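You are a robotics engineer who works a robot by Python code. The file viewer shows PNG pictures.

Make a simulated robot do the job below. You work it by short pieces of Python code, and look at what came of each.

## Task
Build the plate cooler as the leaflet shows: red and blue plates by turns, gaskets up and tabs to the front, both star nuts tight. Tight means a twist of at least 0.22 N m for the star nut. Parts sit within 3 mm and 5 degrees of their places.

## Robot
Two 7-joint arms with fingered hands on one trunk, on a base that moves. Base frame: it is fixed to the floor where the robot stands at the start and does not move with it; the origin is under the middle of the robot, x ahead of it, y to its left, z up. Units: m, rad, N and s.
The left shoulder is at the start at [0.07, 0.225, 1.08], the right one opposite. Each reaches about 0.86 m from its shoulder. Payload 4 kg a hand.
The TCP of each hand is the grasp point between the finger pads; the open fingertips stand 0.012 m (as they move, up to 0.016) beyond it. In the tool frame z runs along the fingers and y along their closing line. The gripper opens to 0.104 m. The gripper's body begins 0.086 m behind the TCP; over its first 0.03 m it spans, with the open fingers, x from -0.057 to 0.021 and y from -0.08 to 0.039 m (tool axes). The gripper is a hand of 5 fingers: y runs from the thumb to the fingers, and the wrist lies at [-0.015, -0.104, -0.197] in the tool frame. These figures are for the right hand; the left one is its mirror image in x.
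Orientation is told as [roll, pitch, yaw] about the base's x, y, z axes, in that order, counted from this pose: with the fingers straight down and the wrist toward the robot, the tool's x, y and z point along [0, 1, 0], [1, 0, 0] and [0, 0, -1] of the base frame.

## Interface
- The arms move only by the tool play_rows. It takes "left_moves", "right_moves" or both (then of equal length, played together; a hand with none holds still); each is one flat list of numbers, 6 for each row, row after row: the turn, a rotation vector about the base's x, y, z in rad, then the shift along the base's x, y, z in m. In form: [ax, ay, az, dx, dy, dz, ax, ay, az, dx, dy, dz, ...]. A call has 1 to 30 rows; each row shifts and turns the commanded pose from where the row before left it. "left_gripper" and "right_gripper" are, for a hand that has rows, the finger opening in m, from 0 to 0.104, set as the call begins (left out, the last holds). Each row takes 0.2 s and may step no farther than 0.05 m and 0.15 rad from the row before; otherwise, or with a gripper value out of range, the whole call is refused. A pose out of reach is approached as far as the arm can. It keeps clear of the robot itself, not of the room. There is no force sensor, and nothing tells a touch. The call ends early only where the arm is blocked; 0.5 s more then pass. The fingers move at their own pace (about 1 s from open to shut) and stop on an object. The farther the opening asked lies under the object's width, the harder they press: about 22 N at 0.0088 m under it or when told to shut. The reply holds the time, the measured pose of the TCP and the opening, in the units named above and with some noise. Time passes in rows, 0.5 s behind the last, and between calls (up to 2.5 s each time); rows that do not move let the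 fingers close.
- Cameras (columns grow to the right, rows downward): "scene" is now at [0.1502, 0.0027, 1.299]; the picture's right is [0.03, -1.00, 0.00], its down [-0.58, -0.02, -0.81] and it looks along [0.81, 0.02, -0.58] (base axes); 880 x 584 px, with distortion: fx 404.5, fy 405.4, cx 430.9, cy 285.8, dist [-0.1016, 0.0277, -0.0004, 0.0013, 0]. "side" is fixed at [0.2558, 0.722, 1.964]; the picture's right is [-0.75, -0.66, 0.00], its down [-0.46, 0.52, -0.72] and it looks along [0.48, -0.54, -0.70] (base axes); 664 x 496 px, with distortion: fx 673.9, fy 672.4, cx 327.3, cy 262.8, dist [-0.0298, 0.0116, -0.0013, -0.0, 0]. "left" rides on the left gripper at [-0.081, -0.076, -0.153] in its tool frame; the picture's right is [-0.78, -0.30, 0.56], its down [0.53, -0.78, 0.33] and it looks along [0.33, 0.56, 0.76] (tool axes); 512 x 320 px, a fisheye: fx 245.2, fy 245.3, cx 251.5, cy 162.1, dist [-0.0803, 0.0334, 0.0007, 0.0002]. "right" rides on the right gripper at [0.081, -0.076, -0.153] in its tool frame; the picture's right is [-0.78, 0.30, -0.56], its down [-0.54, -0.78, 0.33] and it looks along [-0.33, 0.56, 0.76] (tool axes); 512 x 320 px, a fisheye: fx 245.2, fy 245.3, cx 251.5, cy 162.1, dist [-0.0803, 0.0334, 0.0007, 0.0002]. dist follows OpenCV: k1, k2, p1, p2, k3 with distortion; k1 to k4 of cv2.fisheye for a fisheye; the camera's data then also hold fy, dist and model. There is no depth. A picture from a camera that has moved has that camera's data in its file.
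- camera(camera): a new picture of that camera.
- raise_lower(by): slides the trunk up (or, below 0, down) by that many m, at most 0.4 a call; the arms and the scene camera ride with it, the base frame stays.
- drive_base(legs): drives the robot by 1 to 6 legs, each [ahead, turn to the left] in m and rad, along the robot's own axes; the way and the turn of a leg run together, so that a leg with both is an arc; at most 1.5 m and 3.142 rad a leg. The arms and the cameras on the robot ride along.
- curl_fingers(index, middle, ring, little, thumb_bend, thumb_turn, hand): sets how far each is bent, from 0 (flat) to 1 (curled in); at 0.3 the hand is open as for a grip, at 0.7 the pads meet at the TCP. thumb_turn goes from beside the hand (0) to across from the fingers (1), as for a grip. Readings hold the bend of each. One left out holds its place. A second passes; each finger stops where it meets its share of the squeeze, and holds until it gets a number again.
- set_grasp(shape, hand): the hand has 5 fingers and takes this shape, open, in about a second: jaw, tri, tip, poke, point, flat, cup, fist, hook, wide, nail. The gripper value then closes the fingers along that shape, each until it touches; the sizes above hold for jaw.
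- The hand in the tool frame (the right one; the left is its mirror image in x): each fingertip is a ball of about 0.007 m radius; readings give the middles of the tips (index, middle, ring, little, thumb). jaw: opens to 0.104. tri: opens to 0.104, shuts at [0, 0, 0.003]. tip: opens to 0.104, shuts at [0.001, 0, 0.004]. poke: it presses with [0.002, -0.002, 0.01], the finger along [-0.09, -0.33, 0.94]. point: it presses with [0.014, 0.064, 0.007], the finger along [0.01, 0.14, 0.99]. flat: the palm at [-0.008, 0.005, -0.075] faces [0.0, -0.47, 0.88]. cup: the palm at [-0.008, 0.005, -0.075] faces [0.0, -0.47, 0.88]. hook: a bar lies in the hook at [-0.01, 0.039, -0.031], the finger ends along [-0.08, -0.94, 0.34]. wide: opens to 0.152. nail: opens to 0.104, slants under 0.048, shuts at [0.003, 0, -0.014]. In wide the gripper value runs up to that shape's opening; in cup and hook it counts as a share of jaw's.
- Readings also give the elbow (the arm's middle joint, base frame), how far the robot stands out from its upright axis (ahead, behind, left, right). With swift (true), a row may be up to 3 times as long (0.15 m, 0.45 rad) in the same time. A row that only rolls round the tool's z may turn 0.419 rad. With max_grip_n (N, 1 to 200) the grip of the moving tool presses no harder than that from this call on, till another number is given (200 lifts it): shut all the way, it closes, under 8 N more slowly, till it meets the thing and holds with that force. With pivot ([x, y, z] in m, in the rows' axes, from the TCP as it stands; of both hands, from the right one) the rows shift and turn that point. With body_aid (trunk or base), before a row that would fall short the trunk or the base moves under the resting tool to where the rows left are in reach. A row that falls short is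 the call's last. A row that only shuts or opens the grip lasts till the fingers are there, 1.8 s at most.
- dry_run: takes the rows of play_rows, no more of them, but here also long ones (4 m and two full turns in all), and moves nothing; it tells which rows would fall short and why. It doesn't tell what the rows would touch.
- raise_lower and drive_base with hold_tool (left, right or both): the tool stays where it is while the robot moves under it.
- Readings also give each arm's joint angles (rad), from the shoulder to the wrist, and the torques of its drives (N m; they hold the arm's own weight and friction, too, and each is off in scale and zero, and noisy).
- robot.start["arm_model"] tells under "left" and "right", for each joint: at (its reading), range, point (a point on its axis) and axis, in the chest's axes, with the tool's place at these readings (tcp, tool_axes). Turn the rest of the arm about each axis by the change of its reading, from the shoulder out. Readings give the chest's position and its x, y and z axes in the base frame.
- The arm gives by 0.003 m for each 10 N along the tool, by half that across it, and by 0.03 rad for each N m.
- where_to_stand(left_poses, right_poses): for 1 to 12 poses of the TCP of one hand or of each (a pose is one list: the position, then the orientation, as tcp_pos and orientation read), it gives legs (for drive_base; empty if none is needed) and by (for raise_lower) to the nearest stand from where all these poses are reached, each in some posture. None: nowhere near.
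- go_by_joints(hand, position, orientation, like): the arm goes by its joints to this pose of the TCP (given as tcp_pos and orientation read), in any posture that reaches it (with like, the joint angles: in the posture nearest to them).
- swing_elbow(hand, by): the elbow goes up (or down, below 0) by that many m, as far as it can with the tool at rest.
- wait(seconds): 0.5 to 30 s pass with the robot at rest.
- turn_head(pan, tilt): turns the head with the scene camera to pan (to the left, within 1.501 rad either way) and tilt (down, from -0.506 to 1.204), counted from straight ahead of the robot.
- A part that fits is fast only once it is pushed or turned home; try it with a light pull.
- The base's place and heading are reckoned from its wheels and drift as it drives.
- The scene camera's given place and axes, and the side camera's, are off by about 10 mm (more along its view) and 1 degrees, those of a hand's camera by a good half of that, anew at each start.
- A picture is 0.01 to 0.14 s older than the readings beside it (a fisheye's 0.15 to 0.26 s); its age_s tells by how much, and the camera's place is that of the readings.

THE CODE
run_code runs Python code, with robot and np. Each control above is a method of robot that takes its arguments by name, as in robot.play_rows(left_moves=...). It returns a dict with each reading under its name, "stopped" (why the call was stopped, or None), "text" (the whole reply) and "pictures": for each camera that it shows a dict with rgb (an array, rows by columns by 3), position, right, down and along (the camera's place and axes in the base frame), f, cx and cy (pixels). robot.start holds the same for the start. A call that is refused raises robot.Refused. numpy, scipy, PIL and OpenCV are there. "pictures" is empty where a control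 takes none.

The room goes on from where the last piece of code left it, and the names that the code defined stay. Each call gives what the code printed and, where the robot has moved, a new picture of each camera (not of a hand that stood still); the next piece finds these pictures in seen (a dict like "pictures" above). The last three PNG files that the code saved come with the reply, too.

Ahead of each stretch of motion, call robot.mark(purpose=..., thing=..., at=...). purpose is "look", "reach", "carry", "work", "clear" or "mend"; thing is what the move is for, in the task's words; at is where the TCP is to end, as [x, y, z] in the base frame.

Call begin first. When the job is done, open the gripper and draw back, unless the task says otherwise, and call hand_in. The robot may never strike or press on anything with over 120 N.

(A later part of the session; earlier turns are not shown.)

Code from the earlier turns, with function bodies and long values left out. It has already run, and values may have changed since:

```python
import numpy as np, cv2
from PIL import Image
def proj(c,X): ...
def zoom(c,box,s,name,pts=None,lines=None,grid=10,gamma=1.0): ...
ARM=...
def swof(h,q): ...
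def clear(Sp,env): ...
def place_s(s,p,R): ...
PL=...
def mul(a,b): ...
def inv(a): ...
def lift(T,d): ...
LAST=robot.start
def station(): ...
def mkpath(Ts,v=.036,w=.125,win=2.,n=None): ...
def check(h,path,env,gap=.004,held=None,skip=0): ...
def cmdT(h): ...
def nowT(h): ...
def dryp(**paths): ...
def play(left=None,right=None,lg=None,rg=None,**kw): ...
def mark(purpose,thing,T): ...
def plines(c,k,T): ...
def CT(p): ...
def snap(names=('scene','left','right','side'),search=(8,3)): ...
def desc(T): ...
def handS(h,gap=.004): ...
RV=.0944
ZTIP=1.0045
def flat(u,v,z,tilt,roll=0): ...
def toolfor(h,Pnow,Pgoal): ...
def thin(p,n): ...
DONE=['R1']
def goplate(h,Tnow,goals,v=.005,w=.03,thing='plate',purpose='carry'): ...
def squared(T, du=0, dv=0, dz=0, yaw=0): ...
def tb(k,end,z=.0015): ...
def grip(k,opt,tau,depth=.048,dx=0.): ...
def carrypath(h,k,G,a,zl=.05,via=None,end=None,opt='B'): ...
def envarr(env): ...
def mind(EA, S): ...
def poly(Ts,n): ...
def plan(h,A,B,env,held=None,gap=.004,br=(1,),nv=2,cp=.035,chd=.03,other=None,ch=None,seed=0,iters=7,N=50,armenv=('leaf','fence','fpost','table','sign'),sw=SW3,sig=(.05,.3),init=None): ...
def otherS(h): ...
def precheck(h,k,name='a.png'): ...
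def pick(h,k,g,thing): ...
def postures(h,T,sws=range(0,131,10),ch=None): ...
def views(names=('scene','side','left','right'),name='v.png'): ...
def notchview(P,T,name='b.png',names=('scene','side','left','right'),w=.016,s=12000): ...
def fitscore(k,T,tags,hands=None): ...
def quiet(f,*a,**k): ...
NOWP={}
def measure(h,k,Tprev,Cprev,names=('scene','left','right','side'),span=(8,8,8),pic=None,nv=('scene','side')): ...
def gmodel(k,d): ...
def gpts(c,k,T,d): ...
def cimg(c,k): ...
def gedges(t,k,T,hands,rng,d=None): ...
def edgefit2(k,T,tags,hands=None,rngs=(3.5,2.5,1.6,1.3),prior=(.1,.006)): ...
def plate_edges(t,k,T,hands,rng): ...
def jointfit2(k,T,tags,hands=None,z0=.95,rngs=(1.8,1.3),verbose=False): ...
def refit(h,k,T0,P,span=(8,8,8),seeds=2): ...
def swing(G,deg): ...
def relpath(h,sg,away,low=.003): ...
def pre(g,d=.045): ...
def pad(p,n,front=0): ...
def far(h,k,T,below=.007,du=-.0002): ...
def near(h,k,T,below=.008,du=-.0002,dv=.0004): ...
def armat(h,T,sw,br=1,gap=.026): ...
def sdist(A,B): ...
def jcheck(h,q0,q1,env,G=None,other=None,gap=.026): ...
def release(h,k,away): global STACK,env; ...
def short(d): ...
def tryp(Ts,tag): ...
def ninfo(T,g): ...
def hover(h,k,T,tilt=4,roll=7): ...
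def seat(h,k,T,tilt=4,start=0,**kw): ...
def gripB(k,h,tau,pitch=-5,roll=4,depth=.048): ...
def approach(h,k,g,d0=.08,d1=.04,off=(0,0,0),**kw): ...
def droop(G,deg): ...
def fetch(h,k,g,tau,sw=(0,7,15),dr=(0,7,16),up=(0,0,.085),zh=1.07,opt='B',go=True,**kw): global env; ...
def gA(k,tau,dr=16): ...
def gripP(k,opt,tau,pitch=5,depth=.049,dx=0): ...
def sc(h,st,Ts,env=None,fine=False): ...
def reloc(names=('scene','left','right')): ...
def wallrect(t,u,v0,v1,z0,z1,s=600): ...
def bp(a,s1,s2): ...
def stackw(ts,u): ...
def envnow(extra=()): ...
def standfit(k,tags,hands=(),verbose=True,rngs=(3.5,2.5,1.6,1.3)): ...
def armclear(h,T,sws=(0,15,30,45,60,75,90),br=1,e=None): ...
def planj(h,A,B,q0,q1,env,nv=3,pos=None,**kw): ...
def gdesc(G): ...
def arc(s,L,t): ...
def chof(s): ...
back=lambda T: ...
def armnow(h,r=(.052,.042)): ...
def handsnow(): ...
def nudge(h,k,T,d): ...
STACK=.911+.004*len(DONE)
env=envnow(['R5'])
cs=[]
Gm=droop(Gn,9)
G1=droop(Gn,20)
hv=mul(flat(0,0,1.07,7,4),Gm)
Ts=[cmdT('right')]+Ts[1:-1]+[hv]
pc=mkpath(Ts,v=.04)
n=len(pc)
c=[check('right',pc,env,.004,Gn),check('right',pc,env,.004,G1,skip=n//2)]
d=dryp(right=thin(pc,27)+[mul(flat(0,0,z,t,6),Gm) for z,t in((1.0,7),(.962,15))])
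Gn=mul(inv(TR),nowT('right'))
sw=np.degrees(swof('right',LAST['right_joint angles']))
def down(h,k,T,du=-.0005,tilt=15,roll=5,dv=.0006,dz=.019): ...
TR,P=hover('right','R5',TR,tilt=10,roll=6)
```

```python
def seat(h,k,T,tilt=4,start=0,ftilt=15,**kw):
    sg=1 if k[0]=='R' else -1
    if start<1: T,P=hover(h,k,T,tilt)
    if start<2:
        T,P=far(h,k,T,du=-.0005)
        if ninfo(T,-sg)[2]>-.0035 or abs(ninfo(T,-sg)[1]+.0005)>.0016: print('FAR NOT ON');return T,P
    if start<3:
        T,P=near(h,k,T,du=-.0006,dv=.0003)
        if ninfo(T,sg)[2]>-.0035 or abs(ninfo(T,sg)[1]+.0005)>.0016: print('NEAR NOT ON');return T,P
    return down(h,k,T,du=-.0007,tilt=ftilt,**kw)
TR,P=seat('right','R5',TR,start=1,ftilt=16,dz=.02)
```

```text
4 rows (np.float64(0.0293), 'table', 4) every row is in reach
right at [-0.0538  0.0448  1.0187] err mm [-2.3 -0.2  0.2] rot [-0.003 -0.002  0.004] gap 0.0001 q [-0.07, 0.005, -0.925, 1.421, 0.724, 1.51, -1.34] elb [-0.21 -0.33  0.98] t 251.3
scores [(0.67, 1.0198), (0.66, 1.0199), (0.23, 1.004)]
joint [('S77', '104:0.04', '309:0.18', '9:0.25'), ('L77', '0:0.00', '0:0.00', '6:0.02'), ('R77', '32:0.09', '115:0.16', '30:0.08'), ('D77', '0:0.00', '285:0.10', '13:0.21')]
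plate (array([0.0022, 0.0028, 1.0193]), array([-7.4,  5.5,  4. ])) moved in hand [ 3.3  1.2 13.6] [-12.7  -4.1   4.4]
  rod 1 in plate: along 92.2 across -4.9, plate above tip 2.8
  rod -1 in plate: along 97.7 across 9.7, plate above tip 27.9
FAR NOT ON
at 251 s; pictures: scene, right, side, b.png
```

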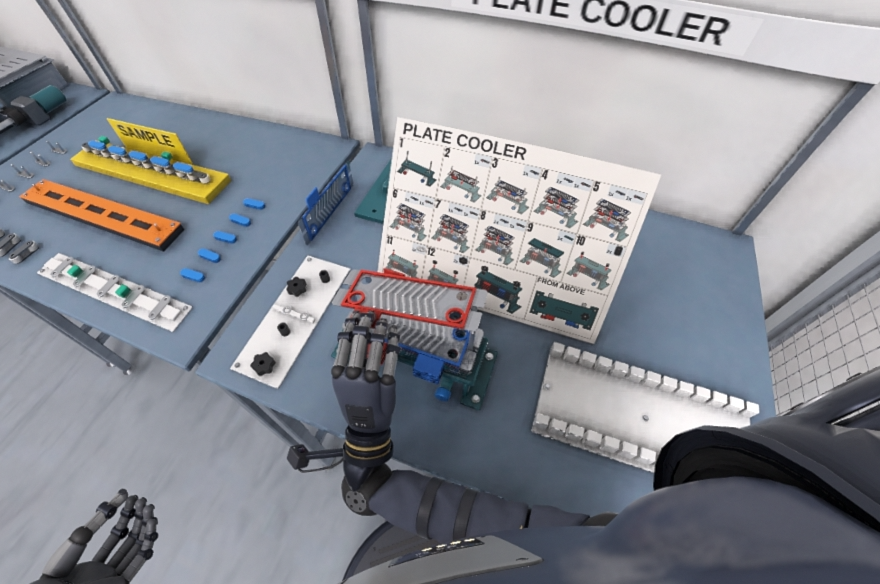

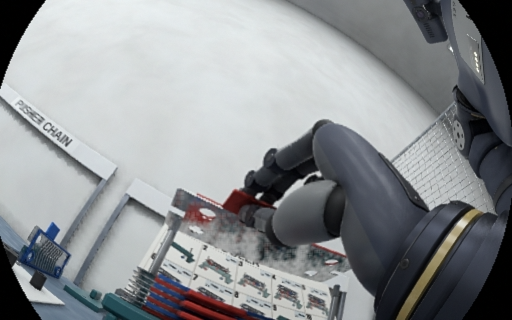

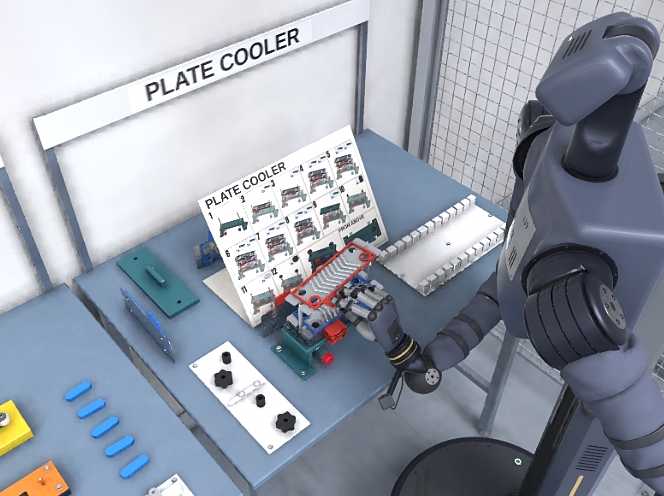

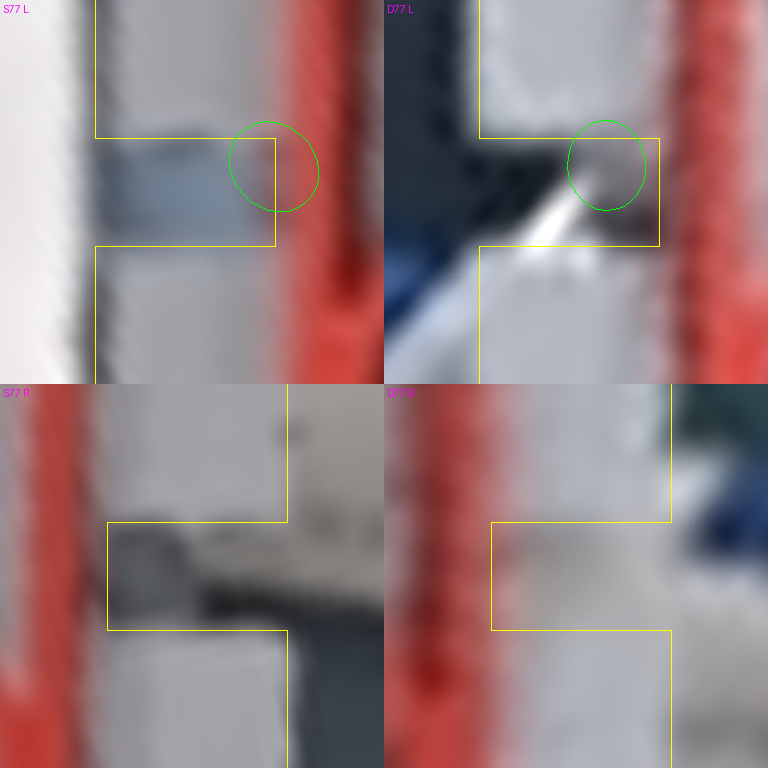

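```python
print(LAST['right_fingertips'],gdesc(mul(inv(TR),nowT('right'))))
for z,t,r in((1.02,9,-5),(1.005,9,-5),(.99,9,3),(.985,9,6),(.963,15,4)):
    X=toolfor('right',TR,squared(flat(0,0,z,t,r)));S=place_s(handS('right',.004),*X);print(z,t,r,clear(S,env),clear(S,{'t':env['table']})[0].round(3),armclear('right',X,(5,15,30),br=0),short(dryp(right=[cmdT('right'),X])))
```

```text
[[0.0083, 0.0066, 0.0039], [-0.0105, 0.0083, 0.004], [-0.0262, -0.0022, -0.0015], [-0.0415, 0.0038, -0.0131], [-0.0011, -0.0059, 0.0036]] ('pinch', array([45.9, 52.9, -0.2]), 'tau -10.0 pitch 13.5 roll 1.7')
1.02 9 -5 (np.float64(0.04540627844431702), 'tabR') 0.046 [(5, 0.042, 'table', 0.3), (15, 0.042, 'table', 0.37), (30, 0.04, 'table', 0.28)] every row is in reach
1.005 9 -5 (np.float64(0.033721799293356336), 'tabR') 0.036 [(5, 0.032, 'table', 0.29), (15, 0.032, 'table', 0.36), (30, 0.03, 'table', 0.25)] every row is in reach
0.99 9 3 (np.float64(0.026179354568049158), 'tabR') 0.028 [(5, 0.024, 'table', 0.24), (15, 0.024, 'table', 0.25), (30, 0.023, 'table', 0.13)] every row is in reach
0.985 9 6 (np.float64(0.023905717228106256), 'tabR') 0.027 [(5, 0.023, 'table', 0.23), (15, 0.023, 'table', 0.21), (30, 0.021, 'table', 0.09)] every row is in reach
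0.963 15 4 (np.float64(0.00935213543288682), 'tabR') 0.031 [(5, 0.033, 'table', 0.24), (15, 0.033, 'table', 0.24), (30, 0.029, 'table', 0.11)] every row is in reach
at 251 s; pictures: scene, side
```

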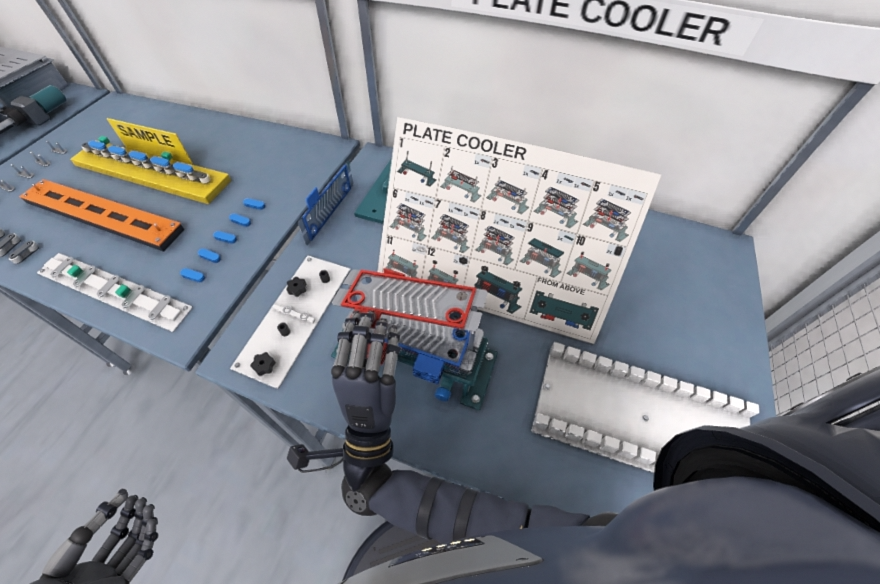

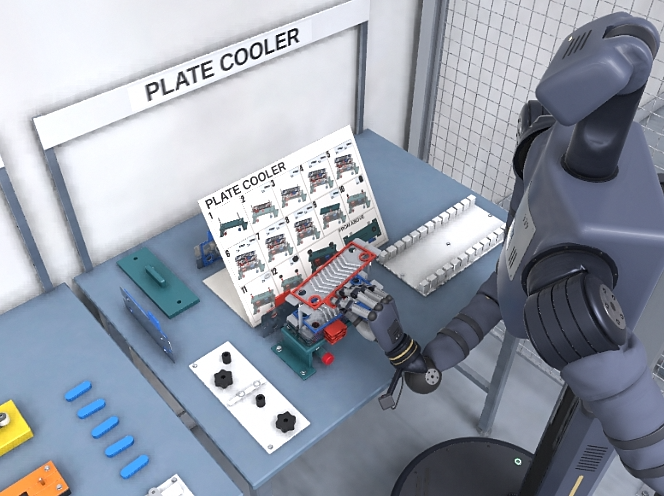

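```python
def onrod(h,k,T,g,below=.007,du=-.0005,dv=0.,first=.003):
    hz=ninfo(T,g)[2];a=goplate(h,T,[squared(T,du,dv,min(0,first-hz)),squared(T,du,dv,-hz-below)],v=[.005,.005],thing=('red' if k[0]=='R' else 'blue')+' plate')
    T,P=measure(h,k,T,a,span=(8,8,6));ok=ninfo(T,g)[2]<-.0035 and abs(ninfo(T,g)[1]+.0005)<.0016;print('ON' if ok else 'NOT ON');return T,P,ok
gq=squared(flat(0,0,ZTIP+.005+RV*np.tan(np.radians(5.5)),7,-5.5),-.0005,0)
a=goplate('right',TR,[lift(gq,[0,0,.002]),gq],v=.006,w=.04,thing='red plate',purpose='mend')
TR,P=measure('right','R5',TR,a,span=(8,8,8),nv=None)
if abs(desc(TR)[1][0]+5.5)<2.5: TR,P,ok=onrod('right','R5',TR,1)
```

```text
4 rows (np.float64(0.0301), 'table', 1) every row is in reach
right at [-0.0529  0.0462  1.0204] err mm [-2.2 -0.1  0.2] rot [ 0.001  0.    -0.004] gap 0.0001 q [-0.009, -0.024, -0.986, 1.372, 0.805, 1.62, -1.419] elb [-0.2  -0.31  0.97] t 252.6
scores [(0.71, 1.0162), (0.68, 1.0149), (0.68, 1.0149)]
joint [('S78', '104:0.04', '285:0.15', '0:0.00'), ('L78', '0:0.00', '0:0.00', '6:0.05'), ('R78', '32:0.14', '114:0.20', '29:0.13'), ('D78', '0:0.00', '285:0.11', '12:0.14')]
plate (array([-0.0013, -0.0022,  1.0153]), array([-7.7, 14.1, -1.4])) moved in hand [-0.9 -2.3 -3.3] [-2.3  7.1 -1.2]
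  rod 1 in plate: along 97.6 across -0.7, plate above tip -2.6
  rod -1 in plate: along 92.9 across -2.0, plate above tip 23.0
3 rows (np.float64(0.0332), 'table', 3) every row is in reach
right at [-0.0525  0.0471  1.0174] err mm [-2.3 -1.   1.6] rot [0.002 0.003 0.002] gap 0.0001 q [-0.005, -0.026, -0.986, 1.354, 0.805, 1.623, -1.401] elb [-0.2  -0.3   0.98] t 253.5
scores [(0.71, 1.0128), (0.71, 1.0128), (0.7, 1.0128)]
joint [('S79', '104:0.05', '309:0.15', '0:0.00'), ('L79', '0:0.00', '0:0.00', '6:0.07'), ('R79', '32:0.09', '115:0.29', '33:0.15'), ('D79', '0:0.00', '285:0.10', '12:0.18')]
plate (array([-0.0002,  0.0001,  1.0121]), array([-7.4, 12.4, -0.8])) moved in hand [ 0.4  1.  -0.2] [ 0.4 -1.7  0.3]
  rod 1 in plate: along 95.1 across -0.3, plate above tip -4.8
  rod -1 in plate: along 95.3 across -0.2, plate above tip 20.0
ON
at 253 s; pictures: scene, right, side, b.png
```

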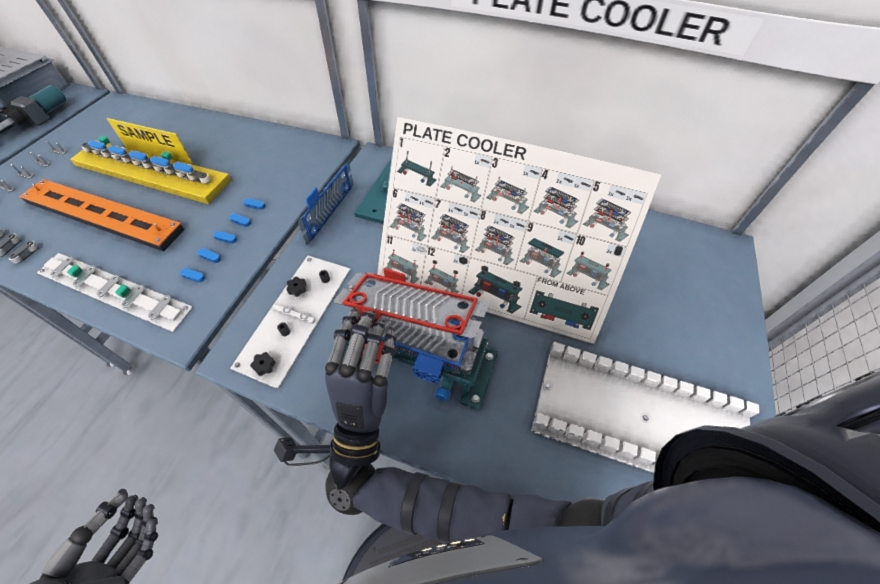

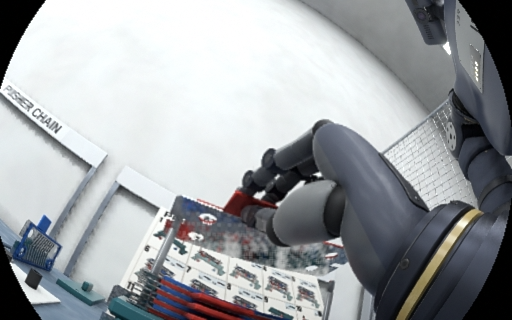

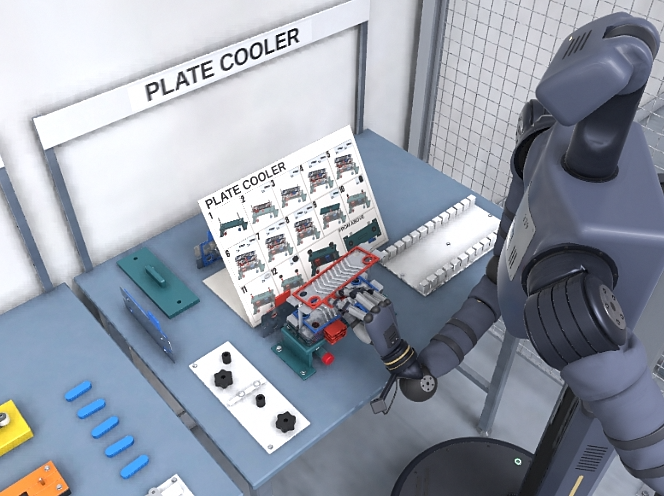

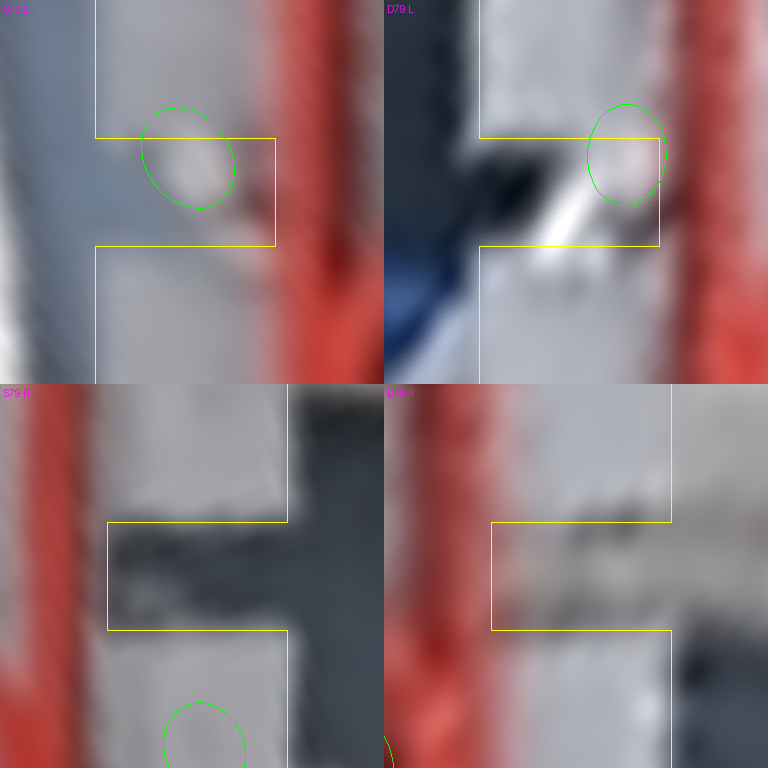

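```python
gq=squared(flat(0,0,ZTIP+.004-RV*np.tan(np.radians(4.5)),11,-4.5),-.0005,.0003)
a=goplate('right',TR,[gq],v=.005,w=.03,thing='red plate')
TR,P=measure('right','R5',TR,a,span=(8,8,8),nv=None)
if ninfo(TR,1)[2]<-.004: TR,P,ok=onrod('right','R5',TR,-1,dv=.0004)
```

```text
3 rows (np.float64(0.0215), 'table', 3) every row is in reach
right at [-0.0542  0.0475  1.0068] err mm [-3.5 -0.6  0.8] rot [0.002 0.002 0.   ] gap 0.0001 q [0.056, -0.028, -1.042, 1.262, 0.843, 1.731, -1.356] elb [-0.19 -0.29  0.98] t 254.5
scores [(0.76, 0.9983), (0.75, 0.9984), (0.75, 0.9984)]
joint [('S80', '104:0.04', '309:0.11', '0:0.00'), ('L80', '0:0.00', '0:0.00', '4:0.02'), ('R80', '16:0.14', '123:0.30', '30:0.14'), ('D80', '0:0.00', '285:0.10', '9:0.28')]
plate (array([-0.0005,  0.001 ,  0.9976]), array([ 1.4,  8.9, -0. ])) moved in hand [ 1.2  0.3 -2.7] [ 5.8 -2.1 -0.1]
  rod 1 in plate: along 93.4 across -0.2, plate above tip -4.7
  rod -1 in plate: along 95.5 across -0.7, plate above tip -9.3
2 rows (np.float64(0.0217), 'table', 1) every row is in reach
right at [-0.0536  0.0474  1.01  ] err mm [-2.7  0.1  1.8] rot [ 0.     0.005 -0.002] gap 0.0001 q [0.051, -0.023, -1.04, 1.279, 0.843, 1.723, -1.365] elb [-0.19 -0.3   0.98] t 255.4
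scores [(0.75, 1.0), (0.75, 1.0), (0.74, 1.0)]
joint [('S81', '104:0.04', '309:0.12', '0:0.00'), ('L81', '0:0.00', '0:0.00', '6:0.10'), ('R81', '24:0.14', '122:0.26', '36:0.18'), ('D81', '0:0.00', '282:0.10', '9:0.25')]
plate (array([-0.0003,  0.0011,  0.9994]), array([ 0.3,  9.5, -0.2])) moved in hand [-0.6  0.  -1.4] [-1.   0.6 -0.2]
  rod 1 in plate: along 93.3 across -0.1, plate above tip -4.6
  rod -1 in plate: along 95.5 across -0.7, plate above tip -5.7
ON
at 255 s; pictures: scene, right, side, b.png
```

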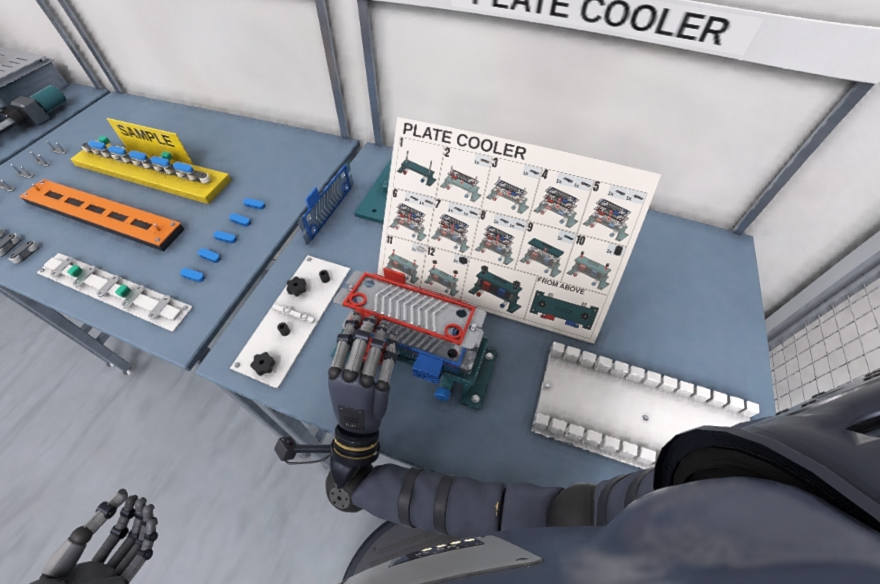

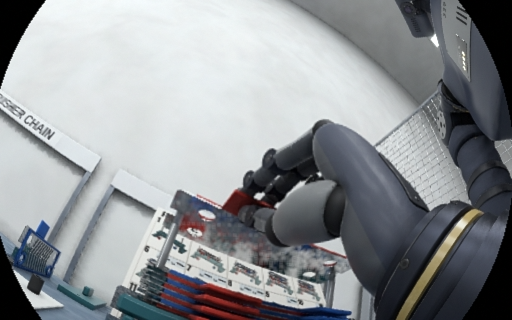

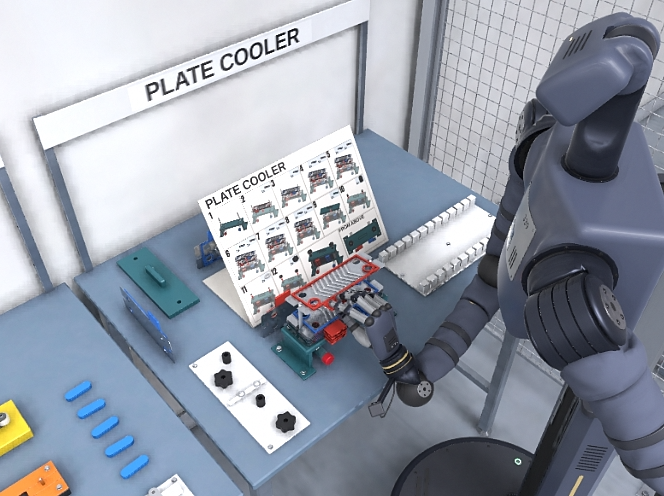

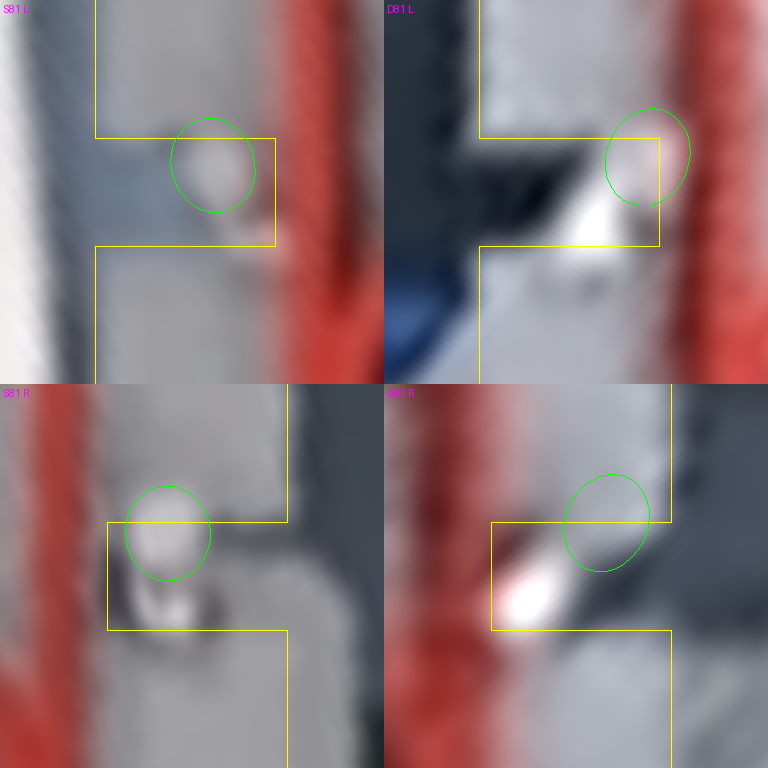

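```python
TR,P=nudge('right','R5',TR,[-.001,-.0008,-.007])
```

```text
right at [-0.0545  0.0456  1.0027] err mm [-2.7 -0.9  1.5] rot [0.    0.003 0.003] gap 0.0001 q [0.051, -0.03, -1.04, 1.248, 0.84, 1.74, -1.344] elb [-0.18 -0.29  0.97] t 256.2
scores [(0.78, 0.9932), (0.78, 0.9932), (0.77, 0.9932)]
joint [('S82', '104:0.05', '309:0.18', '4:0.42'), ('L82', '0:0.00', '0:0.00', '6:0.06'), ('R82', '14:0.18', '130:0.22', '27:0.18'), ('D82', '0:0.00', '280:0.10', '12:0.19')]
plate (array([-0.0009,  0.001 ,  0.9925]), array([2.1, 8.4, 0.4])) moved in hand [0.4 1.7 0.4] [ 1.9 -1.2  0.4]
  rod 1 in plate: along 93.4 across -1.3, plate above tip -8.7
  rod -1 in plate: along 95.5 across -0.5, plate above tip -15.7
at 256 s; pictures: scene, right, side, b.png
```

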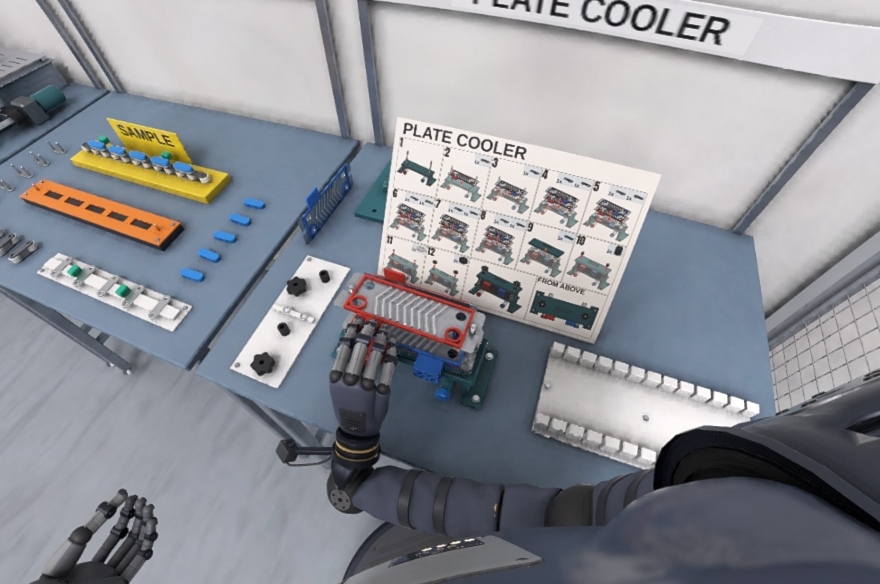

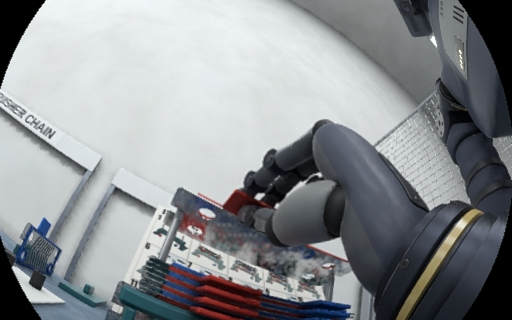

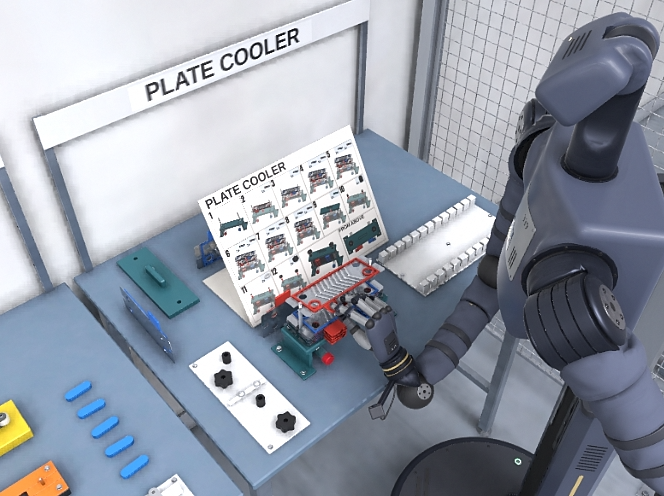

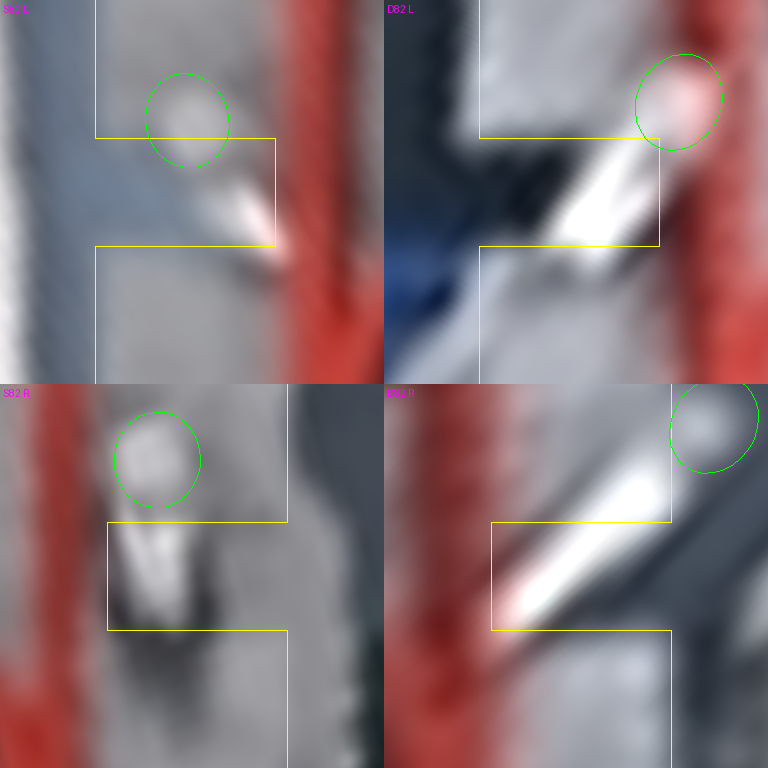

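```python
a=goplate('right',TR,[flat(-.0006,-.0003,.988,9,2),flat(-.0006,-.0003,.976,11.5,2.5),flat(-.0006,-.0003,STACK+.021,15,3)],v=[.004,.008,.008],w=.04,thing='red plate')
TR,P=measure('right','R5',TR,a,span=(12,12,6),nv=None)
```

```text
5 rows (np.float64(0.0085), 'tabR', 5) every row is in reach
right at [-0.0529  0.0449  0.9789] err mm [-2.7 -0.1 -0.3] rot [-0.001 -0.004 -0.002] gap 0.0001 q [0.054, -0.038, -1.075, 1.227, 0.956, 1.768, -1.312] elb [-0.19 -0.29  0.97] t 257.6
scores [(0.69, 0.9647), (0.68, 0.9647), (0.67, 0.9636)]
joint [('S83', '104:0.04', '309:0.10', '25:0.20'), ('L83', '0:0.00', '37:0.25', '6:0.03'), ('R83', '0:0.00', '126:0.22', '8:0.27'), ('D83', '0:0.00', '276:0.11', '22:0.17')]
plate (array([-0.0008,  0.0003,  0.9641]), array([ 4.7, 11.7,  0.7])) moved in hand [-0.2 -0.2  1.9] [ 1.7 -3.2  0. ]
  rod 1 in plate: along 94.4 across -1.2, plate above tip -32.9
  rod -1 in plate: along 95.0 across -0.3, plate above tip -48.3
at 258 s; pictures: scene, right, side
```

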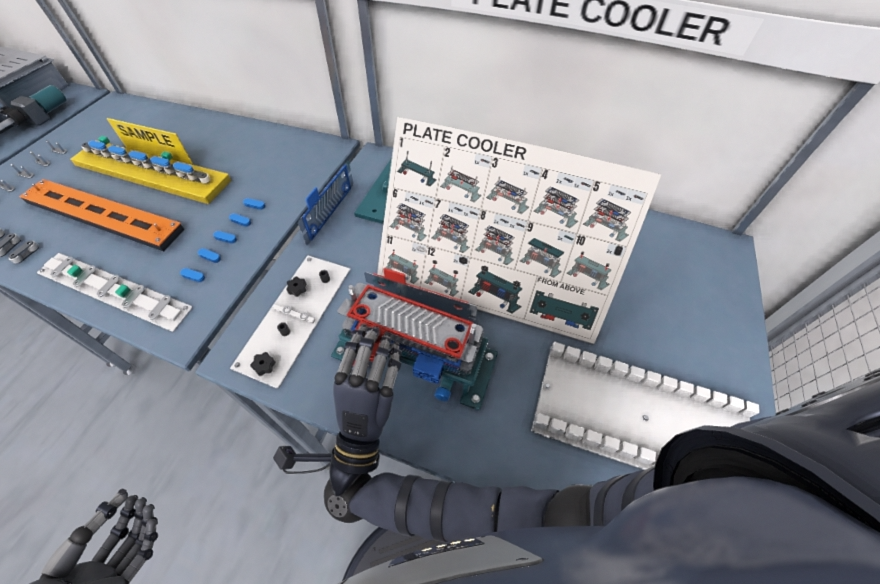

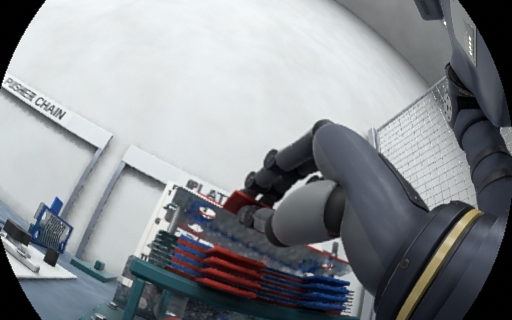

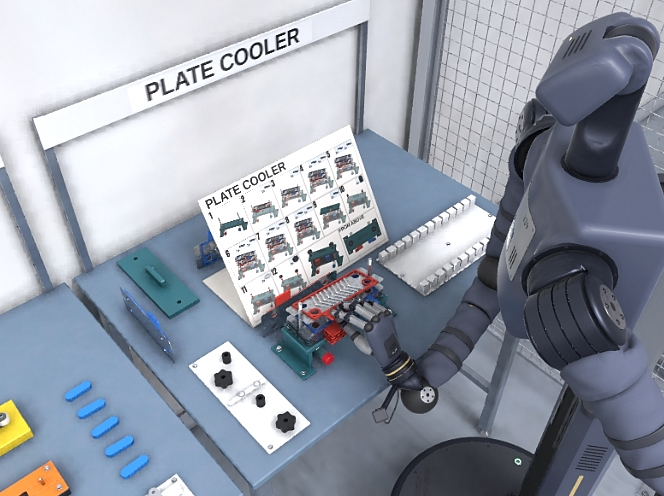

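```python
T=release('right','R5',[-.02,-.02,.06]);STACK=.911+.004*len(DONE);env=envnow()
```

```text
(np.float64(0.0021), 'tabR', 2) every row is in reach
right at [-0.101   0.0246  1.0381] err mm [-2.8 -0.3  1.9] rot [-0.002 -0.003  0.001] gap 0.0121 q [0.044, 0.028, -1.253, 1.497, 0.955, 1.789, -1.585] elb [-0.18 -0.31  0.97] t 260.1
lies (array([-0.0004,  0.0004,  0.9429]), array([-0.1, -1.2,  0.5])) 0.77
  rod 1 in plate: along 94.0 across -1.1, plate above tip -61.8
  rod -1 in plate: along 94.8 across 0.4, plate above tip -61.4
at 260 s; pictures: scene, right, side, b.png
```

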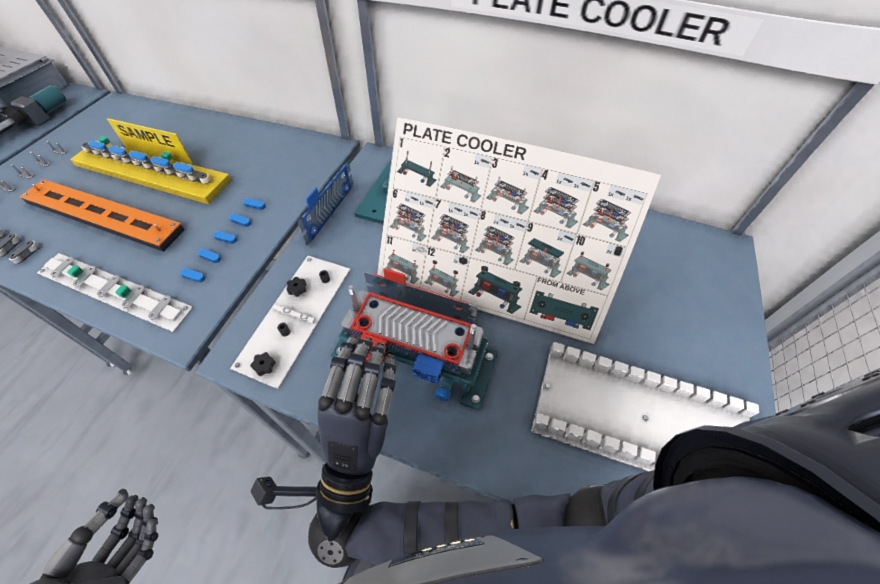

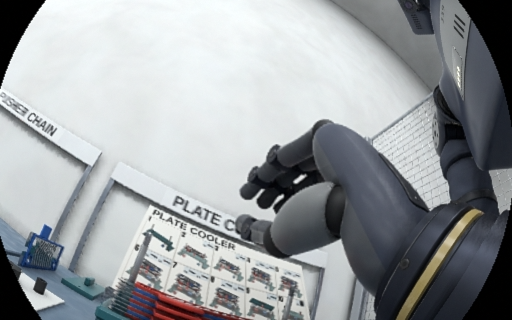

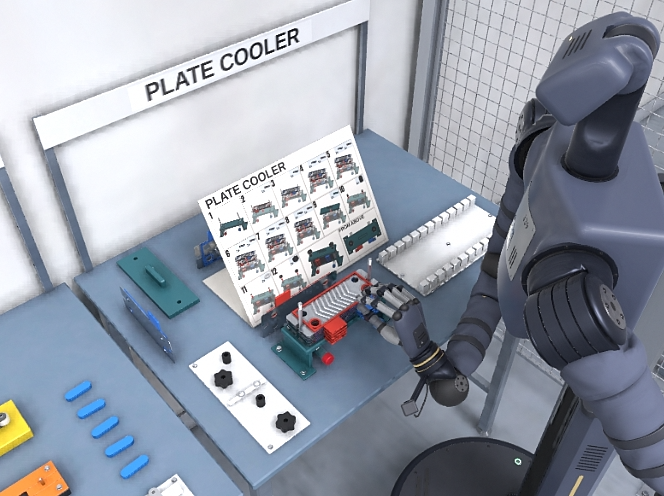

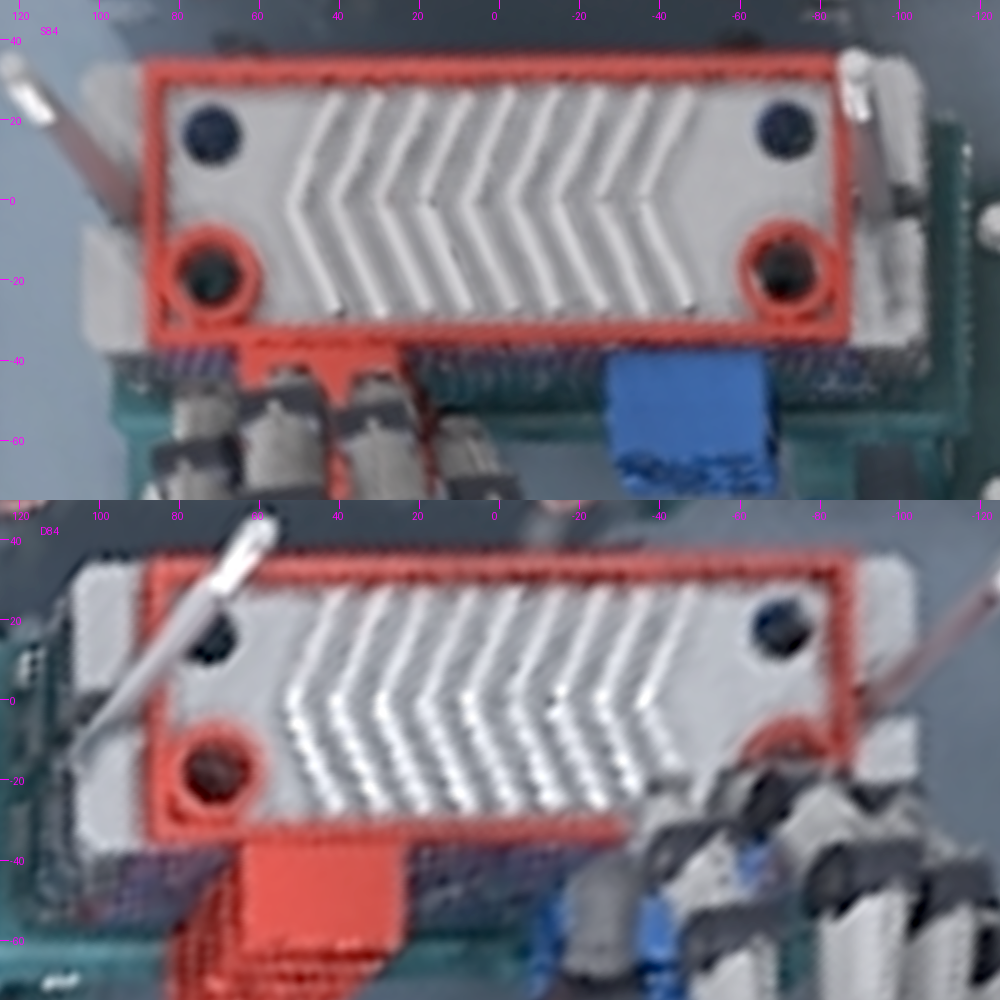

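```python
Pn=quiet(snap,('scene','side','right'));hs=handsnow()
T=standfit('B2',[Pn['scene'],Pn['right'],'S72','S61','S60'],hs,rngs=(5,3.5,2.5,1.6,1.3));PL['B2']=T
ims=[]
for k,ts in(('B2',(Pn['scene'],Pn['side'])),('R2',(Pn['scene'],'L46')),('B3',(Pn['side'],'L42'))):
    for t in ts:
        c=CT(t);u=proj(c,PL[k][0]+[0,0,.02])[0].astype(int);ims.append(zoom(c,(u[0]-60,u[1]-45,u[0]+60,u[1]+45),4.2,None,lines=[plines(c,k,PL[k])],grid=0,gamma=.8))
o=Image.new('RGB',(3*ims[0].width,2*ims[0].height))
for i,im in enumerate(ims): o.paste(im,((i//2)*im.width,(i%2)*im.height))
o.save('a.png')
env=envnow()
for k in('B2','R2','B3'):
    e={a:b for a,b in env.items() if not a.startswith(k)}
    for h in ARM:
        for opt in 'AB':
            print(k,h,opt,' | '.join('p%d: '%pi+' '.join('%d'%(1e3*min(clear(place_s(handS(h,.02),*lift(mul(PL[k],gripP(k,opt,t,pi)),[0,0,dz])),e)[0] for dz in(0,.04))) for t in(-55,-40,-20,0,20,40,55)) for pi in(-10,5)))
```

```text
B2 [0.2553 0.3065 0.882 ] -90.8 tab [0.2103 0.3056 0.9435] [('S85', 277, np.float64(0.11)), ('R85', 203, np.float64(0.3)), ('S72', 277, np.float64(0.11)), ('S61', 203, np.float64(0.18)), ('S60', 277, np.float64(0.11))]
B2 left A p-10: 47 69 68 60 51 36 28 | p5: 9 52 72 65 57 44 34
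B2 left B p-10: 49 58 67 72 70 68 56 | p5: 52 59 59 52 15 27 45
B2 right A p-10: 41 48 59 67 64 62 55 | p5: 42 51 62 72 69 64 60
B2 right B p-10: 64 67 70 72 67 58 49 | p5: 53 73 74 32 13 39 52
R2 left A p-10: 0 10 24 25 25 21 13 | p5: -19 -24 17 18 18 15 9
R2 left B p-10: 0 2 3 9 6 4 4 | p5: -28 -8 10 18 15 14 13
R2 right A p-10: 4 21 25 25 24 24 22 | p5: -15 15 18 18 17 13 7
R2 right B p-10: 4 4 6 9 4 4 2 | p5: -29 -7 15 18 13 14 13
B3 left A p-10: 46 43 43 47 49 54 49 | p5: 24 24 19 15 24 24 24
B3 left B p-10: 4 -2 -18 -10 -15 -33 -34 | p5: -20 -15 -38 -33 -36 -32 -36
B3 right A p-10: 49 54 49 47 43 43 46 | p5: 24 24 24 15 19 24 24
B3 right B p-10: 31 2 -15 -10 -21 -24 -22 | p5: 3 -27 -36 -33 -38 -37 -41
at 260 s; pictures: a.png
```

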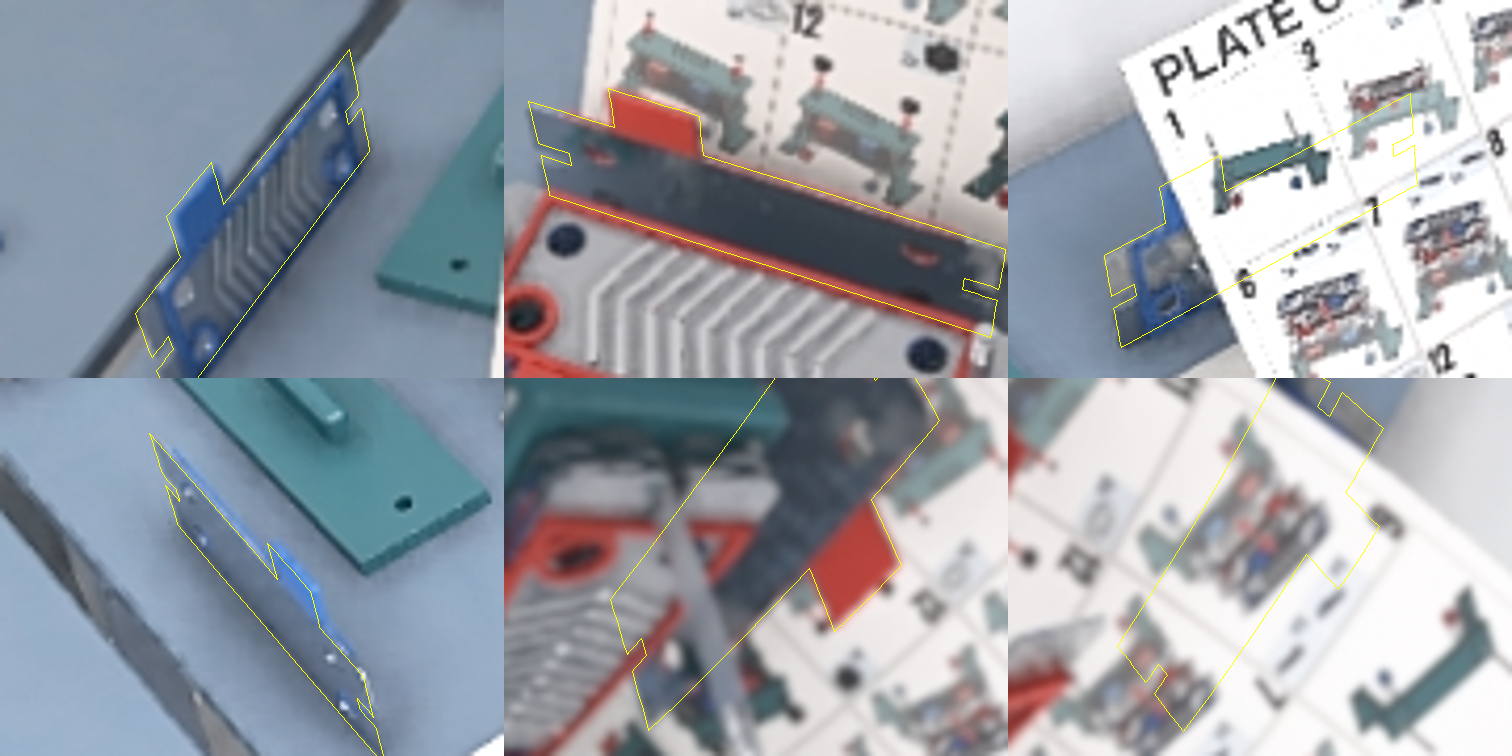

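```python
import inspect,time
print(station(),DONE,STACK)
```

```text
(np.float64(-0.387485194252918), np.float64(-0.20086419134397276), np.float64(0.685990126105798), np.float64(1.3048930439061346)) ['R1', 'B1', 'R3', 'B4', 'R4', 'B5', 'R6', 'B6', 'R5'] 0.9470000000000001
at 260 s; pictures: none, as the robot has not moved
```

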